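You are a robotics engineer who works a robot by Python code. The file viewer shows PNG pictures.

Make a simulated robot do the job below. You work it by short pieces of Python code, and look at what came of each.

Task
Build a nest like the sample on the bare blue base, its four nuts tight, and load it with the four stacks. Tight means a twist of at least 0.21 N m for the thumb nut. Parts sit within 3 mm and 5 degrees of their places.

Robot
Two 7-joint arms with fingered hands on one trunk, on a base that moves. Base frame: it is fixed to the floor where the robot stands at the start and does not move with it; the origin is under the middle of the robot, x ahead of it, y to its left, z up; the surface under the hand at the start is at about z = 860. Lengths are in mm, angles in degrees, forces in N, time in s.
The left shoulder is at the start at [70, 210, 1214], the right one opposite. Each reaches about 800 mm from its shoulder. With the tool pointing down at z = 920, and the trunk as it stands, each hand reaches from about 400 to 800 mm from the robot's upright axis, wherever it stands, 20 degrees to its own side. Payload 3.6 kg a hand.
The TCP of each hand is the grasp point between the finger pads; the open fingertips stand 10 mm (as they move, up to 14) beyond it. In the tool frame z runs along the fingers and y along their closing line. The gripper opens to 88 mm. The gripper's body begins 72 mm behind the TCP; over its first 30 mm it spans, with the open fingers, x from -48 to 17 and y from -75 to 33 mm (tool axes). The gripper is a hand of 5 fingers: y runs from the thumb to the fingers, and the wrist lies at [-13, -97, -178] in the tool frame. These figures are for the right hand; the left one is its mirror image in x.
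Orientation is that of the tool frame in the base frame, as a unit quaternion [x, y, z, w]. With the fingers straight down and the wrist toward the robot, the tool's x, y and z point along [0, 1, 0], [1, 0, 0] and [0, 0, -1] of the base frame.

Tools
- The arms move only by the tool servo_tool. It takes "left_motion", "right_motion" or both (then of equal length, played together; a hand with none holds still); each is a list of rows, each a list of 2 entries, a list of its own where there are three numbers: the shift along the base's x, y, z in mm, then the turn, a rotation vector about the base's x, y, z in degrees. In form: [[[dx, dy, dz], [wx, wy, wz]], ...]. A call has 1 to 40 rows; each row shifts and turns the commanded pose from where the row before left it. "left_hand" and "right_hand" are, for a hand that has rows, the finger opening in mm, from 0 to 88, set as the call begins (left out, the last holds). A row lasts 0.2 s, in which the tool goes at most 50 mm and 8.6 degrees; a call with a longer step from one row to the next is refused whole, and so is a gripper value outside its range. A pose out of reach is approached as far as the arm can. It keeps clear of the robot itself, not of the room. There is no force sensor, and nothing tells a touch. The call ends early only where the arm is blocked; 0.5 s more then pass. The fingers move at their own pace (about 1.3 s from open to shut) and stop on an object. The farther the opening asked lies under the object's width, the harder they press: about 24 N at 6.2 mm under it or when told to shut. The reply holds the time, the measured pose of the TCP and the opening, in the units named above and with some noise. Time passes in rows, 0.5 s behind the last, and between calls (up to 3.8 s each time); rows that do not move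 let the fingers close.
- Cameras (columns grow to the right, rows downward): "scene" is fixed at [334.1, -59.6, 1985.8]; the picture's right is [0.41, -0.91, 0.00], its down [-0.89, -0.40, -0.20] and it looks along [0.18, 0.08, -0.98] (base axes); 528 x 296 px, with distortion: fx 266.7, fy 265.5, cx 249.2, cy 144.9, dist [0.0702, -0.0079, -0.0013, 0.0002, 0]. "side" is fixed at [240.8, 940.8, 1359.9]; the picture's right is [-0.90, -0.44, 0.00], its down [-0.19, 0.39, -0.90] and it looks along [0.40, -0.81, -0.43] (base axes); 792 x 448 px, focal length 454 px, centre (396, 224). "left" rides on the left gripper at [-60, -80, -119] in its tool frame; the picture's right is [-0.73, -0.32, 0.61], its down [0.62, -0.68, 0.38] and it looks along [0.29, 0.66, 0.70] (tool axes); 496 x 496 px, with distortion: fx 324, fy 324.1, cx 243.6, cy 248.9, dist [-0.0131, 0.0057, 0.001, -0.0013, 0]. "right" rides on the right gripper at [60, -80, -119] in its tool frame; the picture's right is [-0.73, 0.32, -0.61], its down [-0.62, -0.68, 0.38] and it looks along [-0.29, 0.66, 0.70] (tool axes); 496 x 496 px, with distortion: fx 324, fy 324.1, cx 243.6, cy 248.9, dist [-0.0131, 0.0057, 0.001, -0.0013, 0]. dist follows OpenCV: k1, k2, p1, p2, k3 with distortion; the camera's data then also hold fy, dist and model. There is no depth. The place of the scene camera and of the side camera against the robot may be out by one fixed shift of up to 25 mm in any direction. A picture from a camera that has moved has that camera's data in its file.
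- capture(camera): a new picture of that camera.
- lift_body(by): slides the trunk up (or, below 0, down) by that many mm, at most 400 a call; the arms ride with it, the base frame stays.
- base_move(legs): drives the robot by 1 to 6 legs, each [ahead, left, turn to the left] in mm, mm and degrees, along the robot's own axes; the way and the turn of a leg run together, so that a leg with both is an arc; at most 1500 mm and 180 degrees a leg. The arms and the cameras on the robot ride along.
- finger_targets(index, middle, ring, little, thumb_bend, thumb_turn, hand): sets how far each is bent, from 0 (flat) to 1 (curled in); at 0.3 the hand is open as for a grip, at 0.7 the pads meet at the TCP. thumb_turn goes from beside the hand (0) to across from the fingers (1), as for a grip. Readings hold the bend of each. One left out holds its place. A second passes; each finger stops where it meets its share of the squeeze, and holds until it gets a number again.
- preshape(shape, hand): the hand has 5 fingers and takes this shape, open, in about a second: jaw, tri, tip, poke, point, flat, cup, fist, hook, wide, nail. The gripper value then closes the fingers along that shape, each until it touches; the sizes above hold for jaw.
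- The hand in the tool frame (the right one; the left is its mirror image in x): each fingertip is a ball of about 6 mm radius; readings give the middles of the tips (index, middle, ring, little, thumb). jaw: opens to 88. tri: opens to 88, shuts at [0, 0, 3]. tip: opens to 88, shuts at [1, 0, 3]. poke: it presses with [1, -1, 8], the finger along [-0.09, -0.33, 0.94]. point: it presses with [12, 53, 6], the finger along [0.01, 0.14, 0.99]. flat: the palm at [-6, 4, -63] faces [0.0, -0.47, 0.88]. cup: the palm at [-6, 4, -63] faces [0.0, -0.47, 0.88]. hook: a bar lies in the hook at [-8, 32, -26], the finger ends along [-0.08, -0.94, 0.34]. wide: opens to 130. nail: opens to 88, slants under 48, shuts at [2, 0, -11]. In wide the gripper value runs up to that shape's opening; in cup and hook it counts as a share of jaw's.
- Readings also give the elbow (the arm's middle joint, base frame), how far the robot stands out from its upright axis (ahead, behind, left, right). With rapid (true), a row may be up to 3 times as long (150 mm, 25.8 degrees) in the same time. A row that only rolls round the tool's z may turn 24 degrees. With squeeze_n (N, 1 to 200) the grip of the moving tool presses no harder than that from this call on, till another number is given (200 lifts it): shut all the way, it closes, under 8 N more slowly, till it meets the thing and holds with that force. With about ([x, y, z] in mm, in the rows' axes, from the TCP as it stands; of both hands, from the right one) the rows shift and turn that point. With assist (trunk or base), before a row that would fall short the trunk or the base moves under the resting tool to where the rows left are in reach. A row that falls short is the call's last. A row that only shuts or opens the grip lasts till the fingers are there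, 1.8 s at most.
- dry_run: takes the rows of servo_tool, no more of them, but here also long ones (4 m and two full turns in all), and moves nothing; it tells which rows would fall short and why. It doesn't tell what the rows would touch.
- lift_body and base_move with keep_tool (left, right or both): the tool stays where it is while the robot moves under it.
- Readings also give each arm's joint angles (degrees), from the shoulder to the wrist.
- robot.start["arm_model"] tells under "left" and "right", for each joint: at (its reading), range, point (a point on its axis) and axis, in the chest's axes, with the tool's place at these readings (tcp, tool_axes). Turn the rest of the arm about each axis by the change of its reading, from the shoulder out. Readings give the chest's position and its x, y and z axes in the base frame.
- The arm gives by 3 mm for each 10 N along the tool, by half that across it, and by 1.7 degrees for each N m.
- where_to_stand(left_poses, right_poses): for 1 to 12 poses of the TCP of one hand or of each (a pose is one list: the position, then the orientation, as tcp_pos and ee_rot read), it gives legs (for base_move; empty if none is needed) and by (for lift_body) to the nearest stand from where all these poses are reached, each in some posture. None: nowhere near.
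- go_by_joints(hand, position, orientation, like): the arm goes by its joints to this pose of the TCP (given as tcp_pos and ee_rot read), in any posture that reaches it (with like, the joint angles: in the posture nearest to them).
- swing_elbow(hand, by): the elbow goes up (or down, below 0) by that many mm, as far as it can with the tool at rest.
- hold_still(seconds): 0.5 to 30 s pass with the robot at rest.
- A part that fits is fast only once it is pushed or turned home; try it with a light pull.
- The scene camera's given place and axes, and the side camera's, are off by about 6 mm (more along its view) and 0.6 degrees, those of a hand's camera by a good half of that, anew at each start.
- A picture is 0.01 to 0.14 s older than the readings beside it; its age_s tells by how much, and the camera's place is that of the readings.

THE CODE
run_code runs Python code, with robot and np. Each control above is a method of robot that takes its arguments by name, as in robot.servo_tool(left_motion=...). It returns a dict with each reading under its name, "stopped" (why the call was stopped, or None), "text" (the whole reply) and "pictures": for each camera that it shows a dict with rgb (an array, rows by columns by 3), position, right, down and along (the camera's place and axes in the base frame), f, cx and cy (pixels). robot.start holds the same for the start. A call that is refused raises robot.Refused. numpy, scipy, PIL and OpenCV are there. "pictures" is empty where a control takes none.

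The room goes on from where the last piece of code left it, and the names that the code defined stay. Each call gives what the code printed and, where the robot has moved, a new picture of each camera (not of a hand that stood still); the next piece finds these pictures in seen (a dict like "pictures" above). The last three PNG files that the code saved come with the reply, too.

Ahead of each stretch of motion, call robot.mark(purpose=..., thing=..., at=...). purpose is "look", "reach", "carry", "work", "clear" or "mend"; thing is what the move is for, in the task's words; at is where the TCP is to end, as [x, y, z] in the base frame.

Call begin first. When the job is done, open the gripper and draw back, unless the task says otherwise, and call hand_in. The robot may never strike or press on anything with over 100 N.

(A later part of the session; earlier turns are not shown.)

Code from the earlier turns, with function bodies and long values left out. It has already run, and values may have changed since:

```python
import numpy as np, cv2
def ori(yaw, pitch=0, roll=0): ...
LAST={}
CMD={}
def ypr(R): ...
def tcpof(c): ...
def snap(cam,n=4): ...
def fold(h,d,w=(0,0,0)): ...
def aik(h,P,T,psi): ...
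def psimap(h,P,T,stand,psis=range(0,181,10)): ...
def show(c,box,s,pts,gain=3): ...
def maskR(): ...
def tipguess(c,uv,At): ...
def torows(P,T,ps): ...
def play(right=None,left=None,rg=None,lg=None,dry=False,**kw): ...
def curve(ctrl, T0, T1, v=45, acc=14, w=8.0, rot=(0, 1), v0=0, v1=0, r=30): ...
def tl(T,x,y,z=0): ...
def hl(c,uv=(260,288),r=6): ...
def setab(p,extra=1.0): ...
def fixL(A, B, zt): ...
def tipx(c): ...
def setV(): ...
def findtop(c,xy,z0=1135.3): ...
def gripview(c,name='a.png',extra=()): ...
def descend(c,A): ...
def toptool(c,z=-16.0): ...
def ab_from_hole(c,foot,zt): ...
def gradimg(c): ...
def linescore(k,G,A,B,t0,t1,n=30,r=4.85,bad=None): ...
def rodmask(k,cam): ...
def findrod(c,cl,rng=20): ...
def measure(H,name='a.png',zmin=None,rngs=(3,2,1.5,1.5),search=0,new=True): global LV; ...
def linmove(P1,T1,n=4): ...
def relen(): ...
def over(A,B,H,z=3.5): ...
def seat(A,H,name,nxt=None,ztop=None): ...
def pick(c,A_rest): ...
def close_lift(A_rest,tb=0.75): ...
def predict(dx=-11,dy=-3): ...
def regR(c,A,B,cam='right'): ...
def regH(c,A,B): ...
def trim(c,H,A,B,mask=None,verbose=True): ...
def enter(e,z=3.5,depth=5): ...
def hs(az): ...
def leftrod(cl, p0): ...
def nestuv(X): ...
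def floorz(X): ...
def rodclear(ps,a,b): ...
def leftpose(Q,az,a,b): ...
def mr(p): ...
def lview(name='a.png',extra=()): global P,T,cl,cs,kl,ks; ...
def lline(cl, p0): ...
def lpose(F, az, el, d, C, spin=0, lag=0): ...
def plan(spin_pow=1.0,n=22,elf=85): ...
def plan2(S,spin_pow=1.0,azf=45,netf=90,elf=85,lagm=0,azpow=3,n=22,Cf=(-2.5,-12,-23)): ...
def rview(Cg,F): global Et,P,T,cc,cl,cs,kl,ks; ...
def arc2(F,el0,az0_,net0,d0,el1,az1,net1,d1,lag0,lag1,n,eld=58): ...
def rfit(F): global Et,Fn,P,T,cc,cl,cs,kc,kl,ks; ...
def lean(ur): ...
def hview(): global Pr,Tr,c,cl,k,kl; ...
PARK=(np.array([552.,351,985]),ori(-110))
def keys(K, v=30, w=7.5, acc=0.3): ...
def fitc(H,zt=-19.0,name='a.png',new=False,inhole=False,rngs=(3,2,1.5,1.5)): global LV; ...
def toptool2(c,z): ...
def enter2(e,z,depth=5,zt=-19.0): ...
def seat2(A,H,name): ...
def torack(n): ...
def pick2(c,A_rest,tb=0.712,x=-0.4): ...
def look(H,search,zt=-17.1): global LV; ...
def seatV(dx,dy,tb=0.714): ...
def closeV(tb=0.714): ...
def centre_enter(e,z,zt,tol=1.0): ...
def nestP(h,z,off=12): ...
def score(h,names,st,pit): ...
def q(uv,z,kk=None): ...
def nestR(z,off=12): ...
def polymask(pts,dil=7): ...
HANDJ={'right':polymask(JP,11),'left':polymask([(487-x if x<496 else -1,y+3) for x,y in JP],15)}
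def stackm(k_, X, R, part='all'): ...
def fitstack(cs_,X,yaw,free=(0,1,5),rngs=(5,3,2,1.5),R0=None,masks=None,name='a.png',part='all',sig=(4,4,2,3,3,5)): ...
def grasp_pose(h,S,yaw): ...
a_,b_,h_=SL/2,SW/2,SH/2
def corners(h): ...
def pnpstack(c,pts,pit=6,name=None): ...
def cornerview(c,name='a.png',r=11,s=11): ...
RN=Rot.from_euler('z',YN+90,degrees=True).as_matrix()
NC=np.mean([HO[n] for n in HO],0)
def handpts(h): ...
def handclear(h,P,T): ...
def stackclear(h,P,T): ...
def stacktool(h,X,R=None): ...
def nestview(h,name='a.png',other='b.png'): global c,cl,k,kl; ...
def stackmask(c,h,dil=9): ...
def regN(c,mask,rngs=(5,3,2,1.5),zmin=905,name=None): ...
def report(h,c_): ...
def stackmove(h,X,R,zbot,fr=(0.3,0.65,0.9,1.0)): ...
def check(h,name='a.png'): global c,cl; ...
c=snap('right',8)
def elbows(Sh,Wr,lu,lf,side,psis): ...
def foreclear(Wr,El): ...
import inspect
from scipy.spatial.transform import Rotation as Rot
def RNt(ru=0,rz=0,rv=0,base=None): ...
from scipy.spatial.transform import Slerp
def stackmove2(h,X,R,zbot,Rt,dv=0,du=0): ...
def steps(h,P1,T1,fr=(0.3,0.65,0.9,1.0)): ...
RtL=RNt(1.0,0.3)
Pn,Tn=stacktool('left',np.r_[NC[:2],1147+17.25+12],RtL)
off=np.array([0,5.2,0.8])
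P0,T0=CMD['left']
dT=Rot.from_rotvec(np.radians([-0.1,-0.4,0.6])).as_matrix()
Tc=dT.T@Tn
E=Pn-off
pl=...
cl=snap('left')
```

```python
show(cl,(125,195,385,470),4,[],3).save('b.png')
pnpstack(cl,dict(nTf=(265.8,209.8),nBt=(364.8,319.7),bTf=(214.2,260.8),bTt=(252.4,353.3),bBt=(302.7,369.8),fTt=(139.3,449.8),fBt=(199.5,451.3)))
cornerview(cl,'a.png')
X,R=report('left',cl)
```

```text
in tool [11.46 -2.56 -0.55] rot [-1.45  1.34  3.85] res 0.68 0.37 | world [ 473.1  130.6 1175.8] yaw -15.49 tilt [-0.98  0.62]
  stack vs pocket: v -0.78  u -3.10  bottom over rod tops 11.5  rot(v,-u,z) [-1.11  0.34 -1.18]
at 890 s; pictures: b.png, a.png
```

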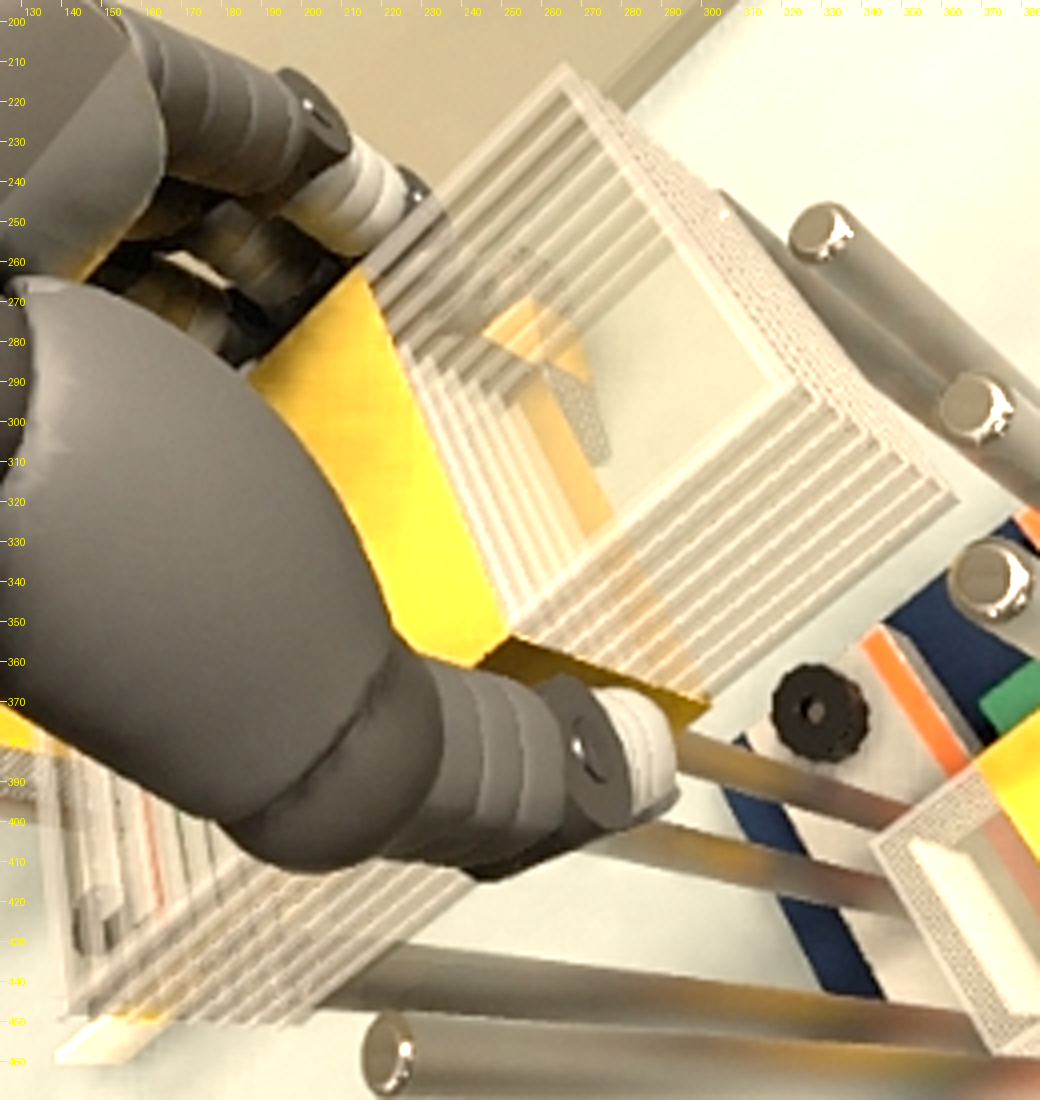

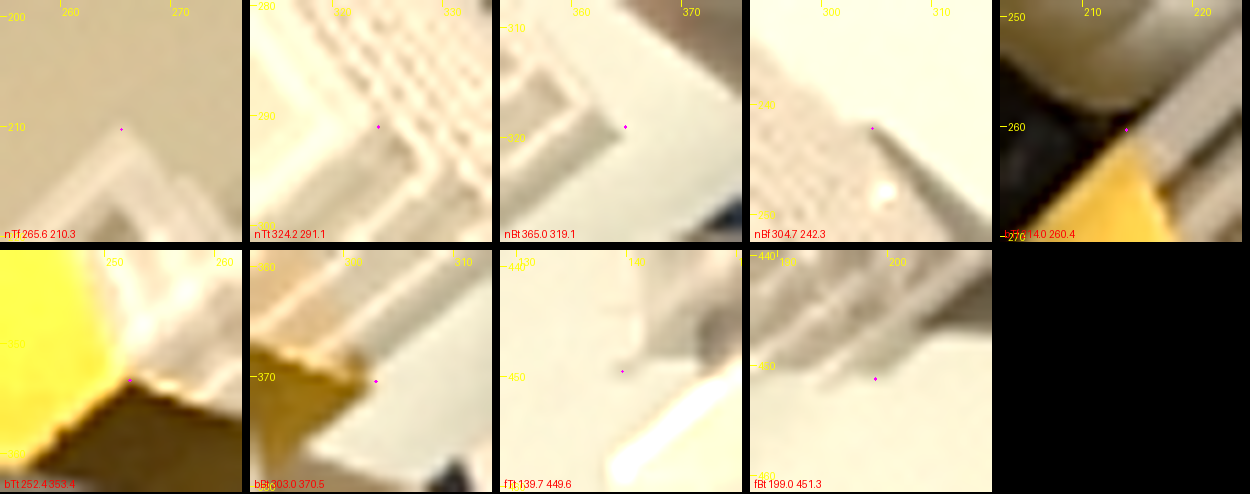

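```python
RtL=RNt(0.3,0.2)
P1,T1=stackmove2('left',X,R,1150.5,RtL)
print(P1-CMD['left'][0],ypr(T1))
rd=play(left=steps('left',P1,T1))
X,R=check('left')
P,T=tcpof(cl); print(handclear('left',P-np.array([0,0,200]),T),stackclear('left',P-np.array([0,0,200]),T))
```

```text
[ 3.47 -0.03 -8.19] [-18.04   4.     1.57]
t=891.1 left pos [ 476.9  119.5 1167.1] ypr [-17.43   4.25   1.72] gap 46.6 err [-1.6  5.6 -0.1] rot [ 0.06 -0.28  0.59]
  regN [-1.8  -0.35 -0.1  -0.1  -0.07 -0.28] 223 med 0.33
  stack vs pocket: v -0.68  u 0.02  bottom over rod tops 3.1  rot(v,-u,z) [ 0.14 -0.38  0.56]
(np.float64(8.1), 'Lnc', [40.0, -28.0, -80.0]) 0.5
at 891 s; pictures: scene, left, side, a.png
```

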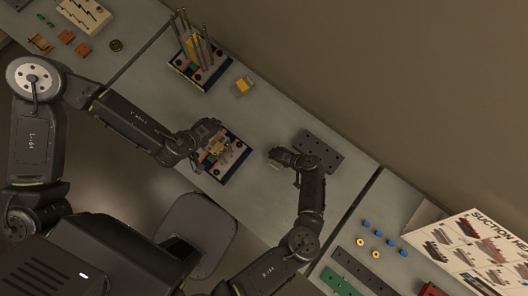

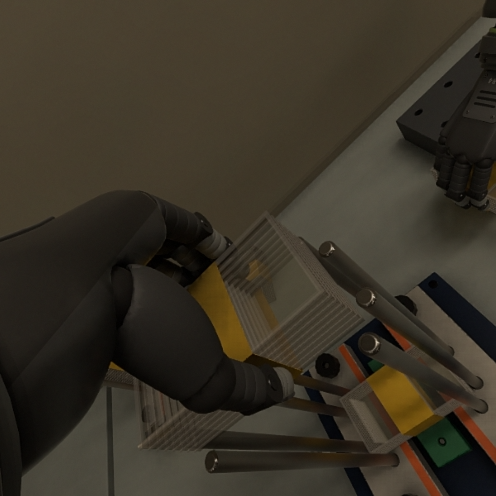

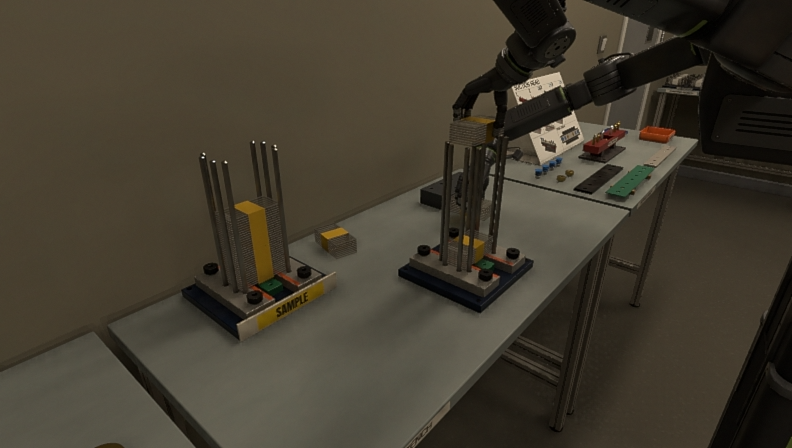

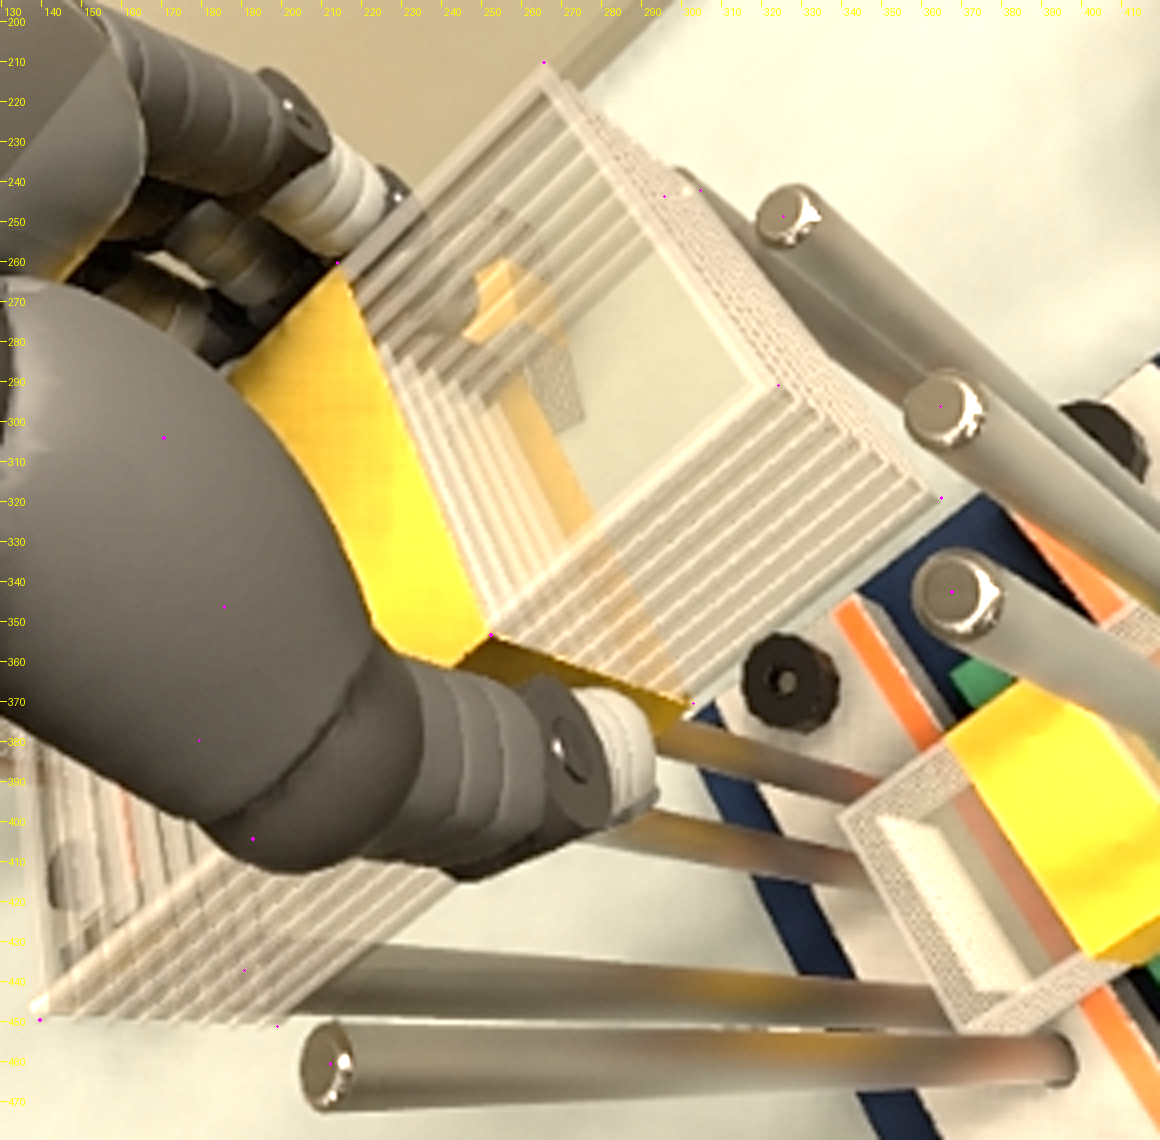

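```python
P1,T1=stackmove2('left',X,R,1150.,RNt(0.3,0.1))
print(P1-CMD['left'][0])
rd=play(left=[(P1,T1),(P1+[0,0,-3],T1),(P1+[0,0,-8],T1),(P1+[0,0,-13],T1),(P1+[0,0,-16],T1)])
X,R=check('left')
```

```text
[ 0.06  0.67 -0.12]
t=892.6 left pos [ 477.9  119.7 1149.5] ypr [-17.83   4.44   2.01] gap 46.6 err [-0.6  5.2 -1.6] rot [ 0.39 -0.45  0.65]
  regN [-0.45 -0.57 -1.29 -0.04 -0.07 -0.33] 200 med 0.32
  stack vs pocket: v -0.45  u 1.42  bottom over rod tops -14.3  rot(v,-u,z) [-0.17 -0.76 -0.02]
at 893 s; pictures: scene, left, side, a.png
```

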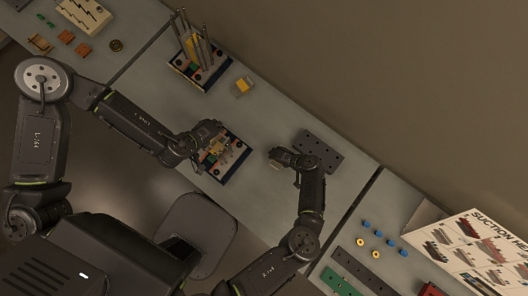

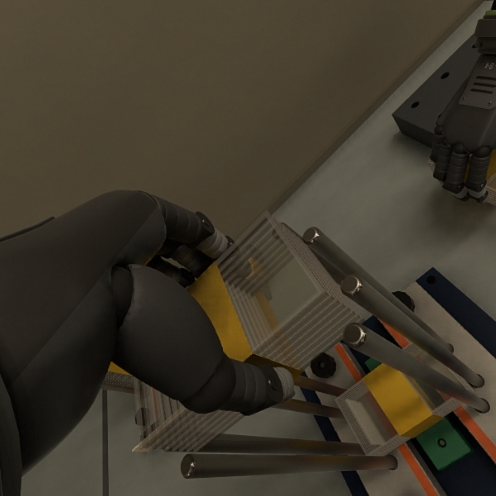

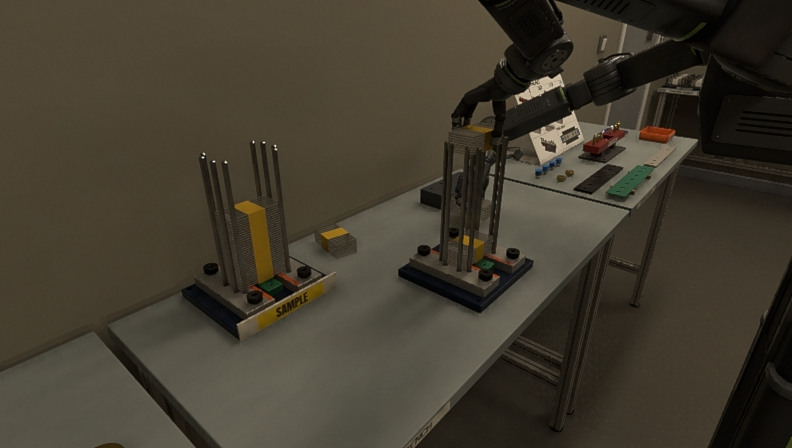

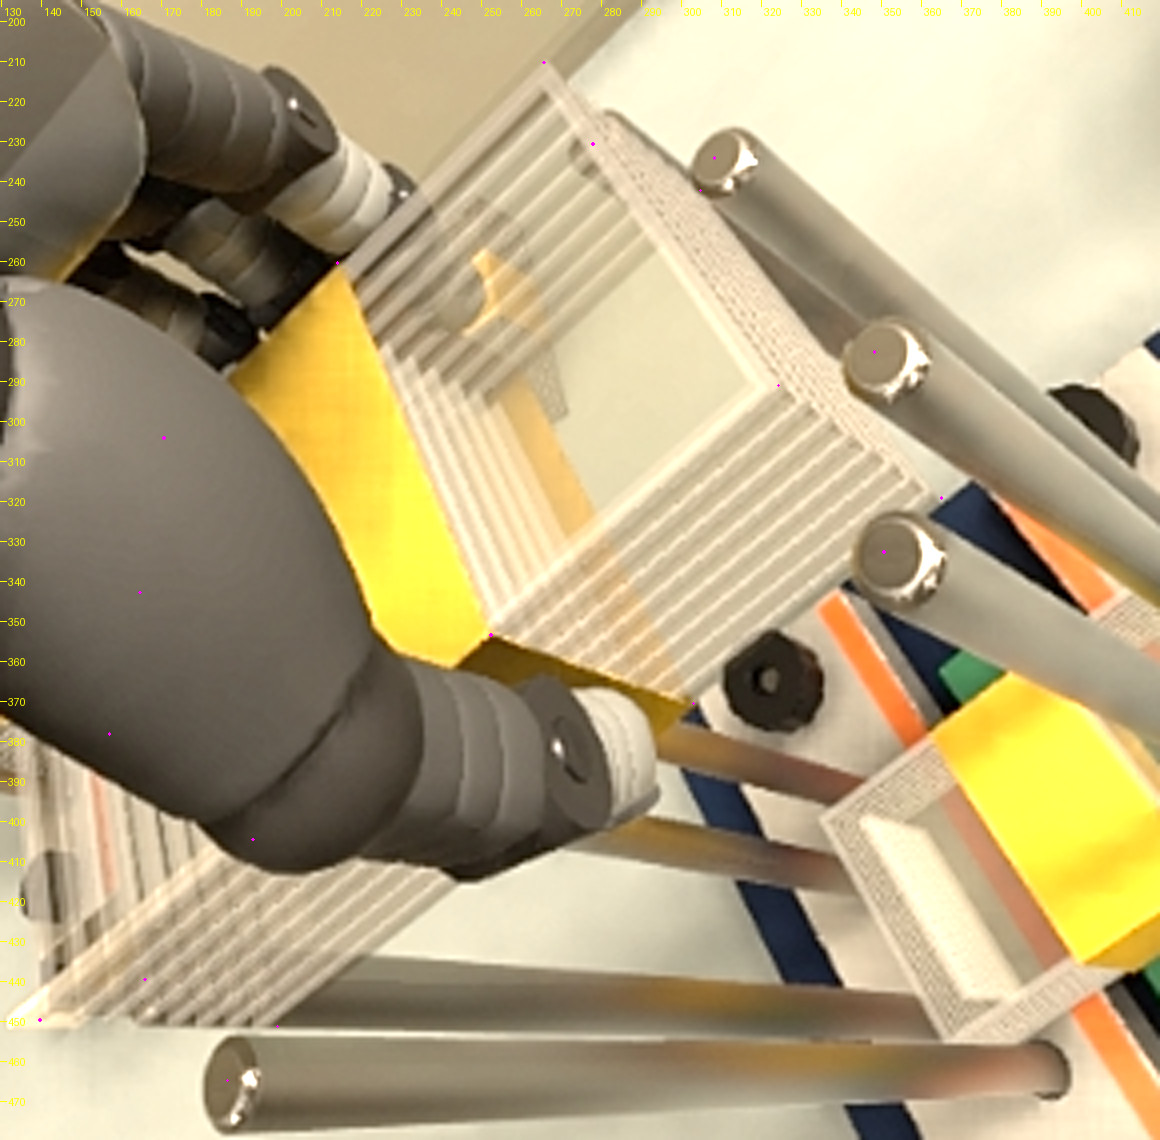

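```python
P0,T0=CMD['left']
U=-RN[:,1];V=RN[:,0]
Pa=P0-U*0.9+V*0.3+[0,0,-20]
P1=np.r_[Pa[:2],P0[2]-(1132.7-946)]
rd=play(left=curve([P0,Pa,P1],T0,T0,v=24,acc=7,r=10))
X,R=check('left')
print(LAST['rd']['left_elbow'])
```

```text
t=895.4 left pos [476.3 119.3 963.9] ypr [-17.93   4.56   1.79] gap 46.6 err [-1.4  4.3 -0.5] rot [ 0.14 -0.49  0.55]
  regN [-0.1  -1.16 -0.   -0.03  0.08 -0.34] 68 med 0.20
  stack vs pocket: v -0.23  u 0.21  bottom over rod tops -201.3  rot(v,-u,z) [-0.07 -0.39 -0.15]
[414.9, 394.1, 1308.3]
at 896 s; pictures: scene, left, side, a.png
```

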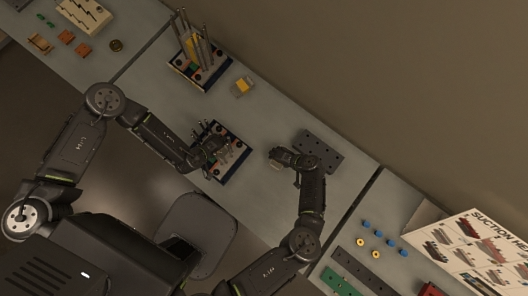

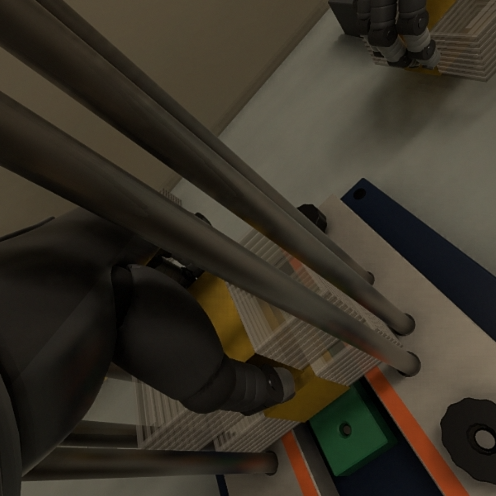

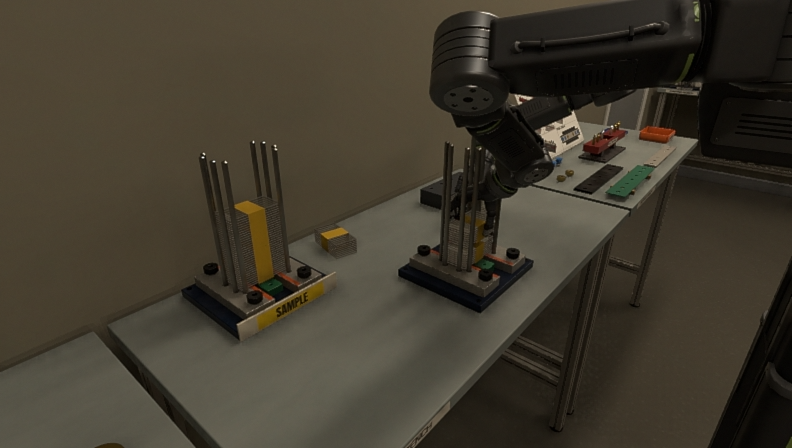

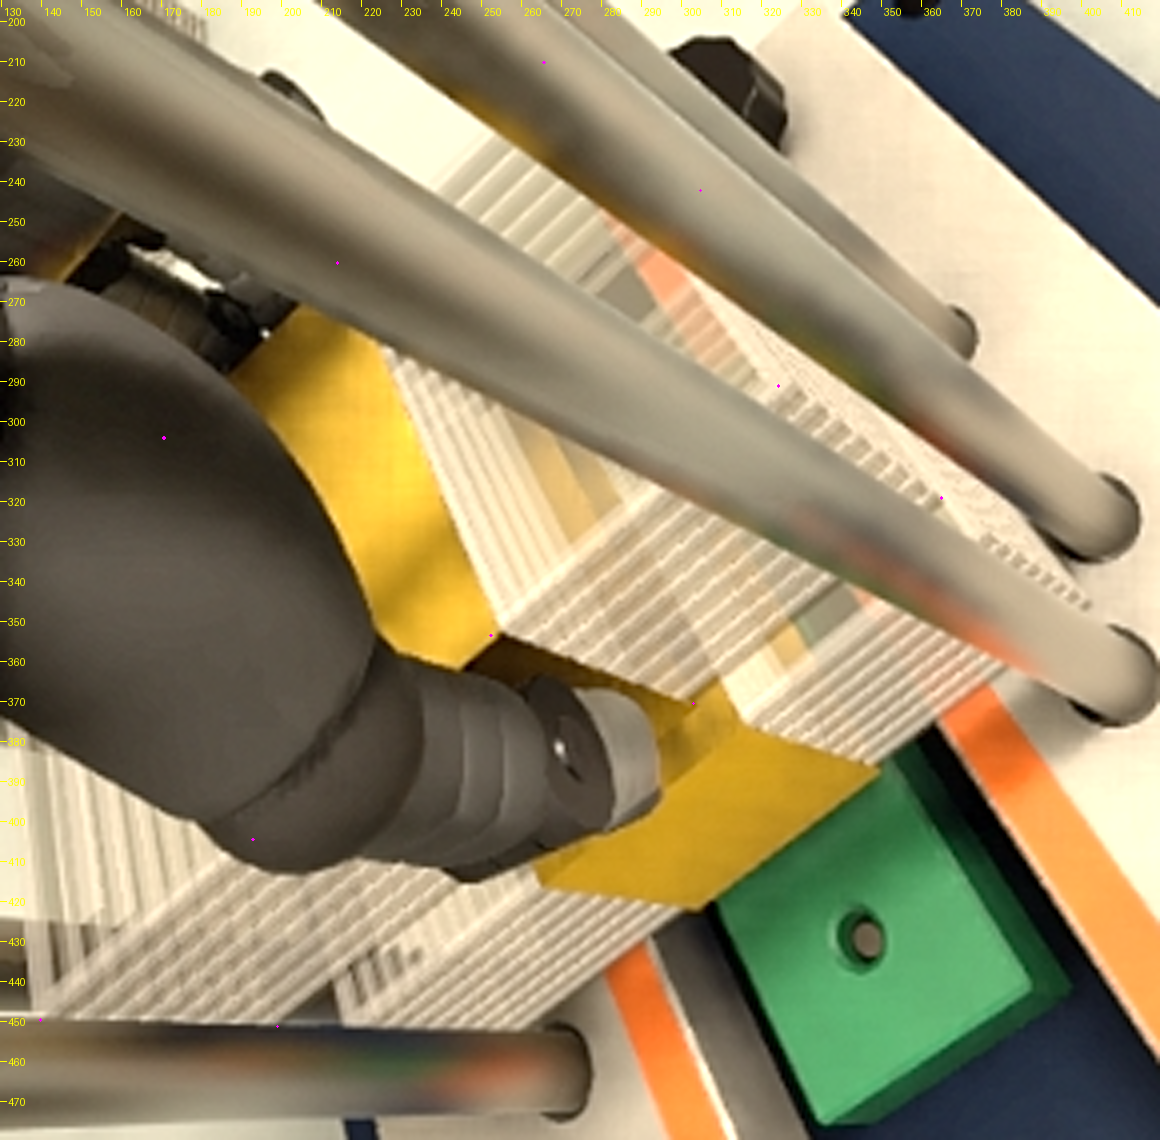

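```python
P0,T0=CMD['left']
rd=play(left=[(P0+np.array([0,0,-d]),T0) for d in (6,10.5,12.5,13)])
X,R=check('left')
```

```text
t=896.5 left pos [477.  118.3 952.3] ypr [-18.01   4.77   1.49] gap 46.6 err [-0.7  3.3  0.9] rot [-0.2  -0.59  0.47]
  regN [-0.79 -2.39 -0.02  0.1   0.21 -0.18] 52 med 0.30
  stack vs pocket: v -0.14  u 0.70  bottom over rod tops -212.1  rot(v,-u,z) [-0.03 -0.32 -0.07]
at 896 s; pictures: scene, left, side, a.png
```

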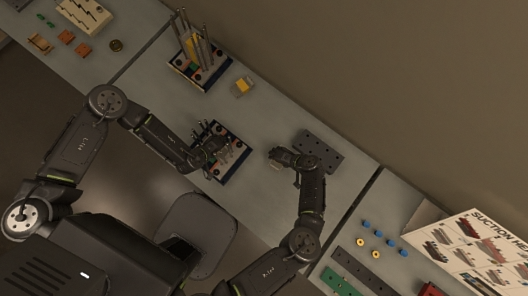

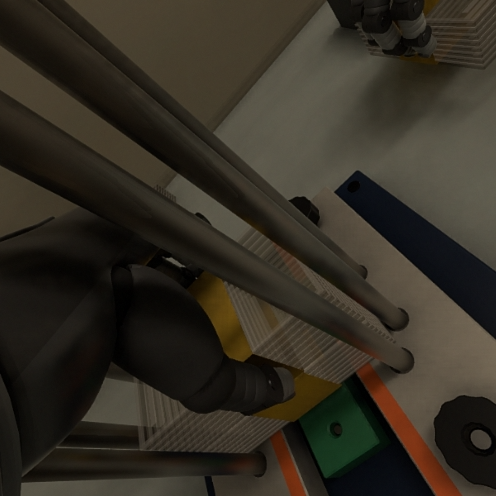

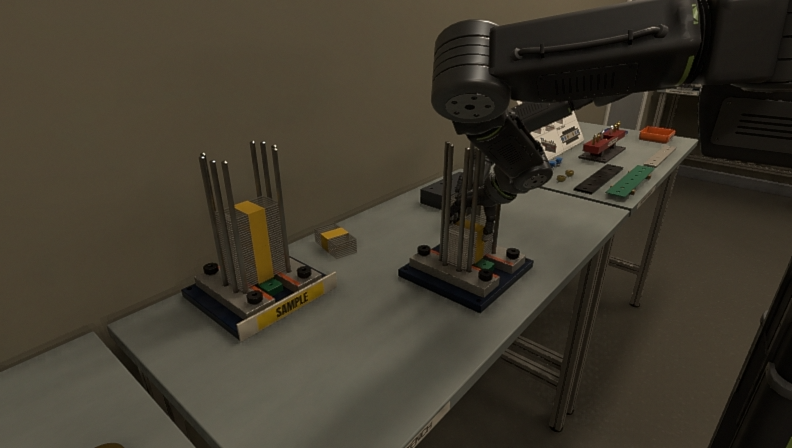

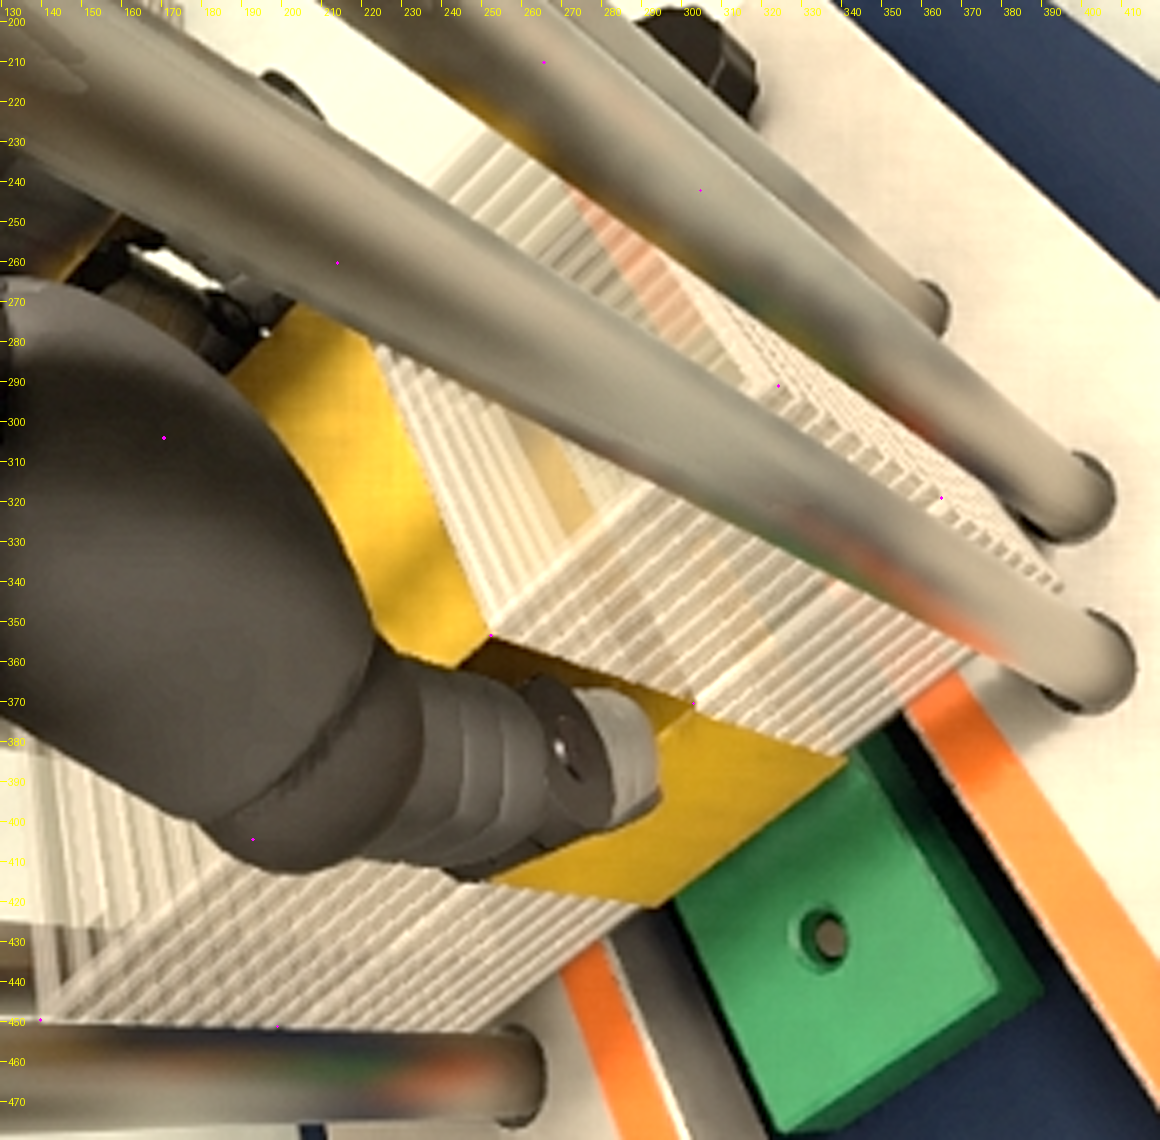

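```python
P0,T0=CMD['left']
Pu=P0+np.array([0,0,1.0]); Pt=np.r_[P0[:2],1180]
poses=[(Pu,T0)]*4+curve([Pu,Pt],T0,T0,v=36,acc=9)
robot.mark(purpose='clear',thing='second stack',at=[float(x) for x in Pt])
rd=play(left=poses,lg=68)
print(PARK)
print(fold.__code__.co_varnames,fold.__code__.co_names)
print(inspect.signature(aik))
```

```text
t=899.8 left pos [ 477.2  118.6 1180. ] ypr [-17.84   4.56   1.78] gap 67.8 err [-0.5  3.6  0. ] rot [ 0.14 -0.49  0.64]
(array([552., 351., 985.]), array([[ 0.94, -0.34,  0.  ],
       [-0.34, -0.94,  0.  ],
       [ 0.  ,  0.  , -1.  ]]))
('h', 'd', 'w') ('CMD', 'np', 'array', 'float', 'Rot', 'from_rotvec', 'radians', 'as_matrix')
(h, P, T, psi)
at 900 s; pictures: scene, left, side
```

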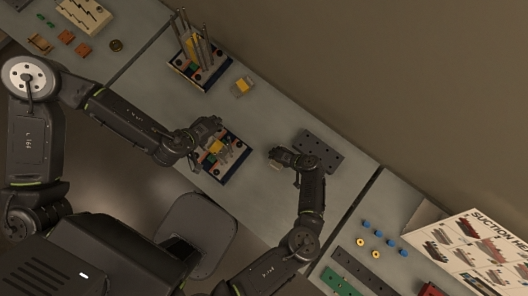

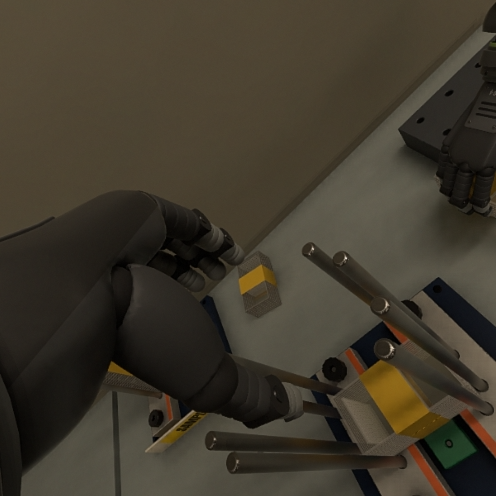

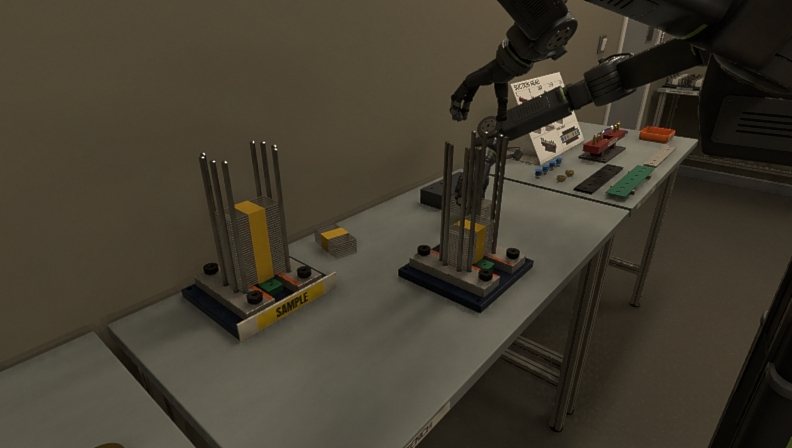

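```python
cR=snap('right'); cornerview(cR,'a.png')
for ru in (-1.2,-0.6,0,1.2):
    Pn,Tn=stacktool('right',np.r_[NC[:2],969+17.25],RNt(ru,-0.2))
    print(ru,Pn.round(1),ypr(Tn),handclear('right',Pn,Tn),stackclear('right',Pn,Tn),psimap('right',Pn,Tn,(20,150,-7,135)))
RtR=RNt(-1.0,-0.2)
Pn,Tn=stacktool('right',np.r_[NC[:2],1147+17.25+12],RtR)
print(psimap('right',Pn,Tn,(20,150,-7,135)))
off=np.array([-0.5,5.0,0.3])
Q0,U0=CMD['right']; E=Pn-off
pr=curve([Q0,Q0+np.array([-10,-5,130.]),np.array([505,-60,1200.]),np.r_[E[:2],1197],E],U0,Tn,v=36,acc=9,w=7.5,rot=(0.08,0.9),r=50)
P0,T0=CMD['left']
pl=curve([P0,np.array([450,330,1185.]),np.array([408,455,1030.])],T0,ori(-18,4,0),v=42,acc=10,r=70)
print(len(pr),len(pl)); print(play(right=pr,left=pl,dry=True))
print([(round(float(handclear('right',p+off,t)[0])),round(float(stackclear('right',p+off,t)))) for p,t in pr])
print([(round(float(handclear('left',p+off,t)[0]))) for p,t in pl])
print(np.array([np.r_[p,ypr(t)[0]] for p,t in pr]).round(0))
print(play(right=pr+[(E-[0,0,d],Tn) for d in (40,80,120,160,190)],left=pl,dry=True))
print(LAST['rd']['right_joint angles'])
```

```text
-1.2 [481.9 141.9 988.5] [-11.94   5.16  -0.53] (np.float64(6.8), 'Rnc', [-40.0, -28.0, -95.0]) 1.1 66666666666++++3332
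-0.6 [481.9 141.9 988.6] [-11.94   5.19   0.07] (np.float64(5.8), 'Rnc', [-40.0, -28.0, -95.0]) 1.3 66666666666++++3332
0 [481.9 141.8 988.8] [-11.94   5.21   0.67] (np.float64(4.8), 'Rnc', [-40.0, -28.0, -95.0]) 1.4 66666666666++++3332
1.2 [481.9 141.8 989. ] [-11.94   5.27   1.87] (np.float64(2.9), 'Rnc', [-40.0, -28.0, -95.0]) 1.1 66666666666++++3332
666666666666++++++2
20 14
left hand would fall short: row 7, 8, 9 (row 7: joint 4 at its end (1 is at the shoulder); short by 32.0 mm and 0.0 degrees; another posture of the arm reaches the last pose; with assist the robot looks for a place from which the rows are in reach)
left fingertips at the last pose, as now bent (base frame): [[444.0, 443.0, 1028.0], [448.0, 456.0, 1029.0], [452.0, 470.0, 1032.0], [453.0, 482.0, 1043.0], [369.0, 472.0, 1024.0]]
right fingertips at the last pose, as now bent (base frame): [[509.0, 142.0, 1178.0], [506.0, 128.0, 1178.0], [503.0, 114.0, 1180.0], [499.0, 102.0, 1191.0], [447.0, 150.0, 1174.0]]
[(135, 147), (135, 147), (136, 148), (138, 145), (140, 143), (140, 137), (136, 129), (130, 118), (124, 107), (121, 97), (115, 86), (102, 69), (82, 46), (59, 28), (41, 27), (36, 27), (40, 26), (36, 21), (32, 13), (28, 8)]
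[26, 23, 23, 26, 42, 74, 108, 137, 160, 184, 206, 223, 233, 237]
[[ 539. -116.  910.   83.]
 [ 538. -117.  923.   83.]
 [ 536. -117.  944.   83.]
 [ 534. -118.  972.   77.]
 [ 531. -119. 1002.   70.]
 [ 528. -116. 1033.   63.]
 [ 525. -110. 1062.   56.]
 [ 521. -100. 1091.   49.]
 [ 517.  -90. 1120.   41.]
 [ 513.  -79. 1148.   34.]
 [ 508.  -66. 1175.   27.]
 [ 504.  -42. 1194.   20.]
 [ 500.  -12. 1199.   13.]
 [ 496.   18. 1199.    6.]
 [ 493.   48. 1198.   -1.]
 [ 489.   79. 1198.   -8.]
 [ 486.  107. 1197.  -12.]
 [ 484.  127. 1192.  -12.]
 [ 482.  136. 1184.  -12.]
 [ 482.  137. 1178.  -12.]]
left hand would fall short: row 7, 8, 9 (row 7: joint 4 at its end (1 is at the shoulder); short by 32.0 mm and 0.0 degrees; another posture of the arm reaches the last pose; with assist the robot looks for a place from which the rows are in reach)
left fingertips at the last pose, as now bent (base frame): [[444.0, 443.0, 1028.0], [448.0, 456.0, 1029.0], [452.0, 470.0, 1032.0], [453.0, 482.0, 1043.0], [369.0, 472.0, 1024.0]]
right fingertips at the last pose, as now bent (base frame): [[509.0, 142.0, 988.0], [506.0, 128.0, 988.0], [503.0, 114.0, 990.0], [499.0, 102.0, 1001.0], [447.0, 150.0, 984.0]]
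[60.8, 33.8, -90.9, 48.8, 132.2, -58.0, -99.5]
at 900 s; pictures: scene, side, a.png
```

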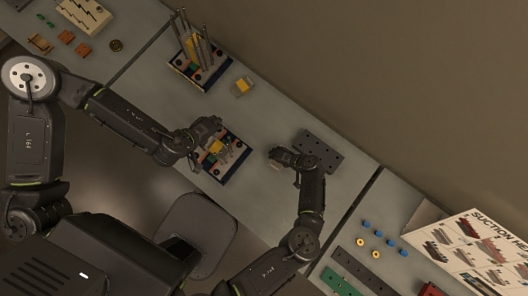

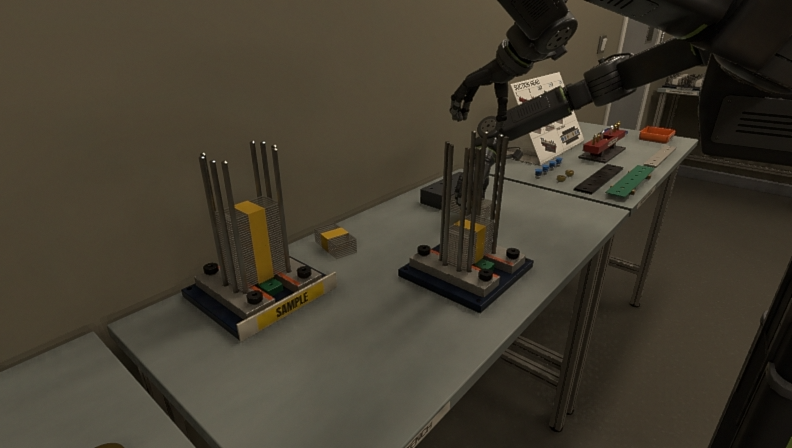

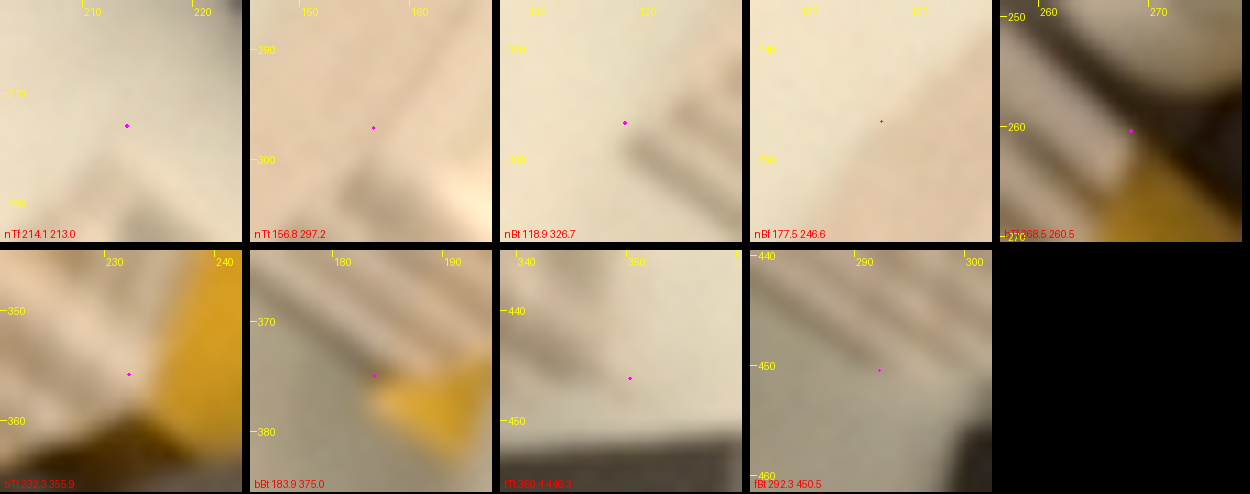

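```python
pl=curve([P0,np.array([510,330,1185.]),np.array([430,480,1030.])],T0,ori(-18,4,0),v=42,acc=10,r=70)
txt=play(right=pr,left=pl,dry=True); print(txt)
print([(round(float(handclear('left',p+off,t)[0]))) for p,t in pl])
if txt.startswith('every row'):
    robot.mark(purpose='carry',thing='third stack',at=[482.,142.,988.])
    rd=play(right=pr,left=pl)
    c=snap('right')
    regN(c,HANDJ['right']|stackmask(c,'right'))
    X,R=report('right',c)
    cornerview(c,'a.png'); show(c,(105,195,365,470),4,[],3).save('b.png')
    print(LAST['rd']['right_joint angles'],LAST['rd']['right_elbow'])
```

```text
every row is in reach
left fingertips at the last pose, as now bent (base frame): [[466.0, 468.0, 1028.0], [470.0, 481.0, 1029.0], [474.0, 495.0, 1032.0], [475.0, 507.0, 1043.0], [391.0, 497.0, 1024.0]]
right fingertips at the last pose, as now bent (base frame): [[509.0, 142.0, 1178.0], [506.0, 128.0, 1178.0], [503.0, 114.0, 1180.0], [499.0, 102.0, 1191.0], [447.0, 150.0, 1174.0]]
[26, 22, 19, 24, 45, 79, 113, 143, 166, 186, 209, 230, 246, 257, 261]
t=904.9 right pos [ 482.1  142.6 1178.3] ypr [-11.96   4.92  -0.3 ] gap 47.0 err [-0.3  5.7  0.1] rot [ 0.08  0.24 -0.02]
t=904.9 left pos [ 428.4  486.2 1029.2] ypr [-17.65   4.33   0.1 ] gap 67.8 err [-1.6  6.2 -0.8] rot [-0.01 -0.34  0.34]
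  regN [-1.73 -0.56 -0.58  0.1   0.12  0.27] 233 med 0.39
  stack vs pocket: v 0.04  u -1.64  bottom over rod tops 12.6  rot(v,-u,z) [0.46 0.95 0.06]
[122.9, 2.7, -119.7, 113.2, 70.3, -69.9, 120.4] [326.5, -91.9, 1503.1]
at 905 s; pictures: scene, right, left, side, a.png, b.png
```

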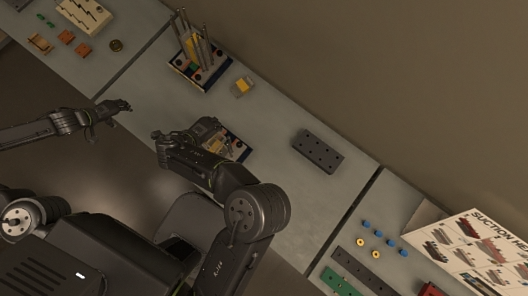

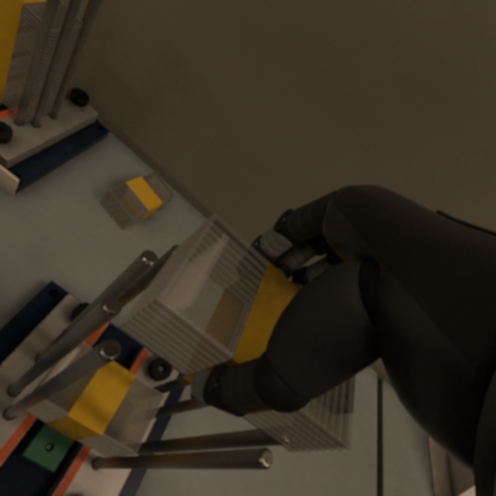

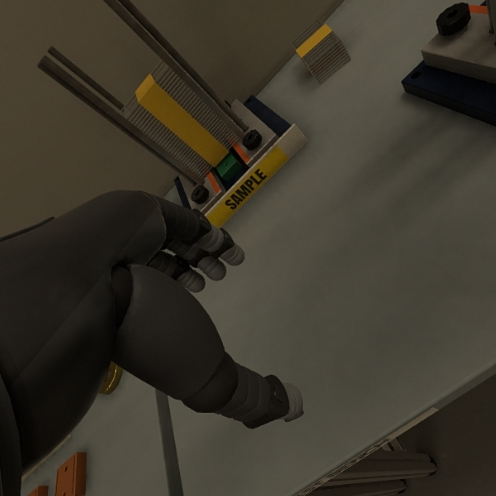

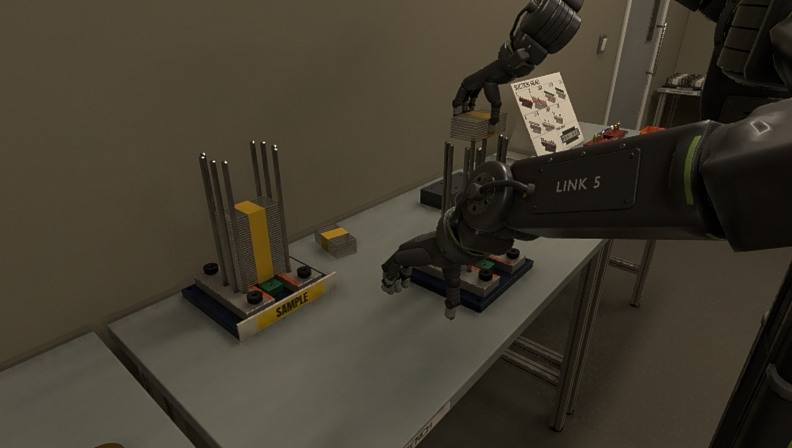

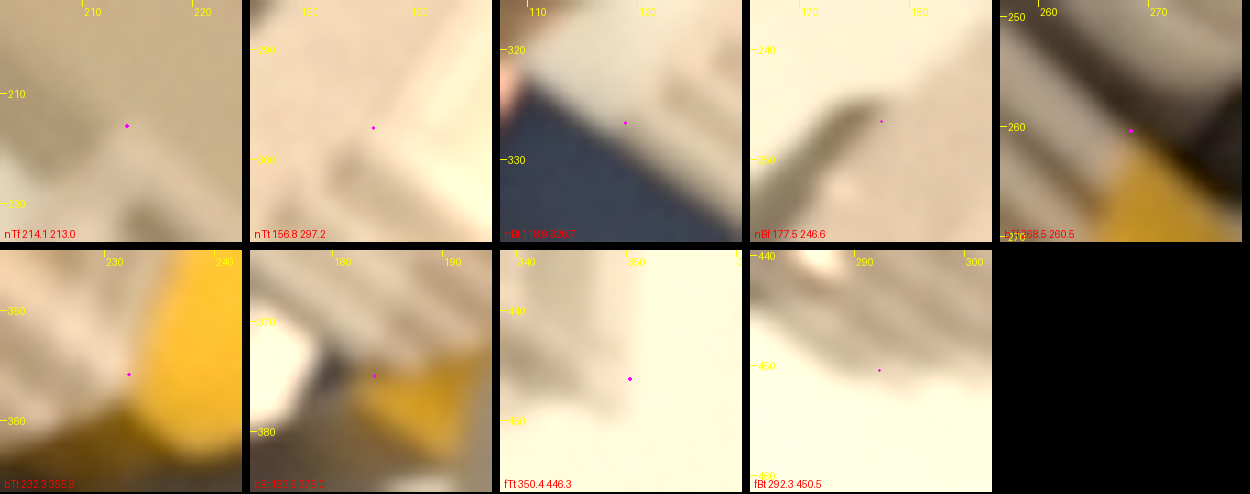

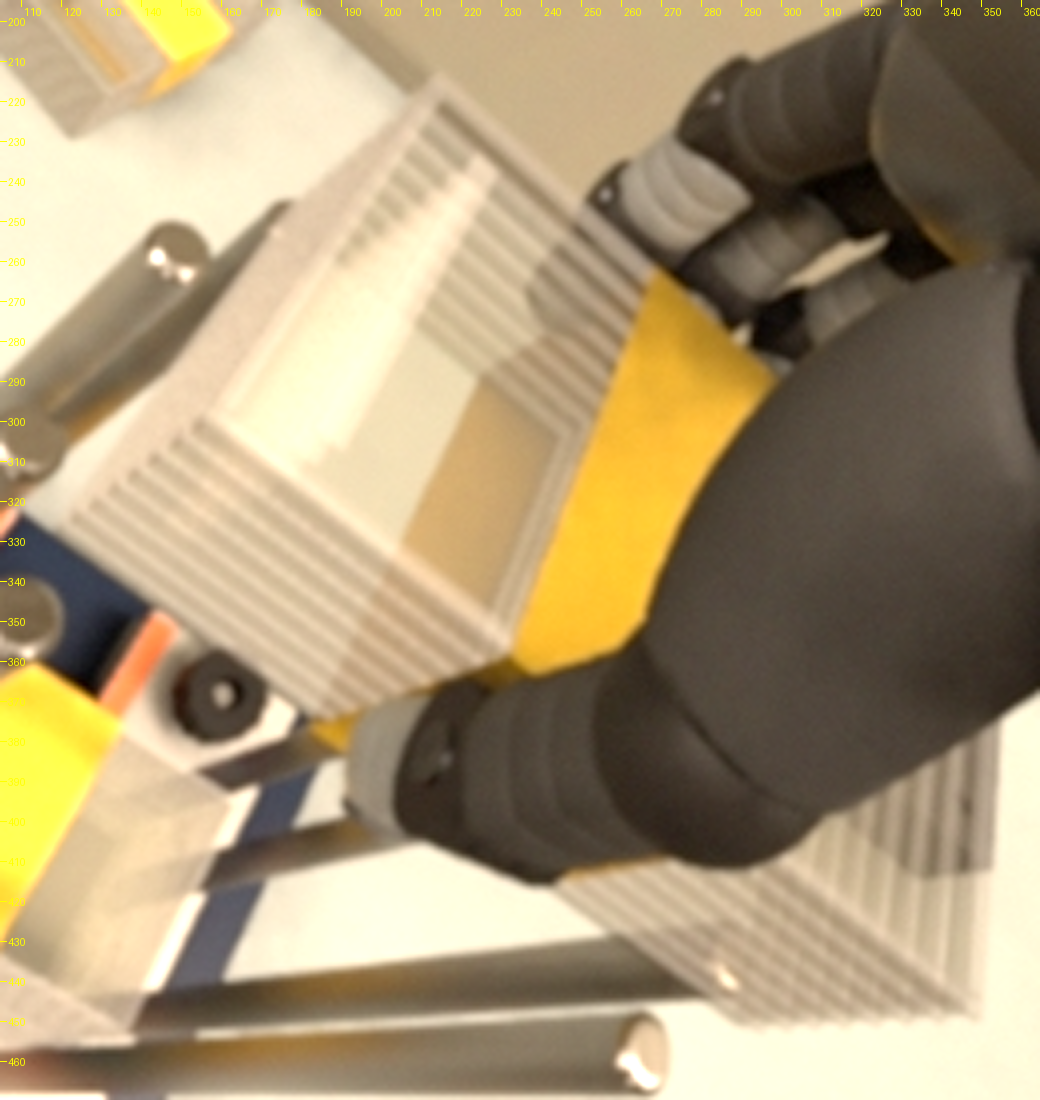

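```python
pnpstack(c,dict(nTf=(213.8,212.7),nTt=(154.8,298.2),nBt=(118.3,327.5),bTf=(268.3,261.0),bTt=(232.3,358.3),bBt=(182,376),fTt=(350.3,450.2),fBt=(291,451.8)))
cornerview(c,'a.png')
X,R=report('right',c)
for ru in (-1.0,-0.5,0):
    Pn,Tn=stacktool('right',np.r_[NC[:2],969+17.25],RNt(ru,-0.1))
    print(ru,Pn.round(1),ypr(Tn),handclear('right',Pn,Tn),stackclear('right',Pn,Tn),psimap('right',Pn,Tn,(20,150,-7,135)))
```

```text
in tool [-11.72  -4.5    1.27] rot [-1.3   0.31 -2.63] res 1.05 0.53 | world [ 473.6  131.7 1177.6] yaw -14.31 tilt [0.11 0.59]
  stack vs pocket: v 0.42  u -2.83  bottom over rod tops 13.3  rot(v,-u,z) [-0.04  0.6  -0.01]
-1.0 [482.9 141.2 987.7] [-11.77   4.66  -0.66] (np.float64(6.9), 'Rnc', [-40.0, -28.0, -95.0]) 1.2 66666666666++++3332
-0.5 [482.9 141.2 987.8] [-11.77   4.68  -0.16] (np.float64(6.1), 'Rnc', [-40.0, -28.0, -95.0]) 1.3 66666666666++++3332
0 [482.9 141.2 988. ] [-11.77   4.71   0.34] (np.float64(5.3), 'Rnc', [-40.0, -28.0, -95.0]) 1.4 66666666666++++3332
at 905 s; pictures: a.png
```

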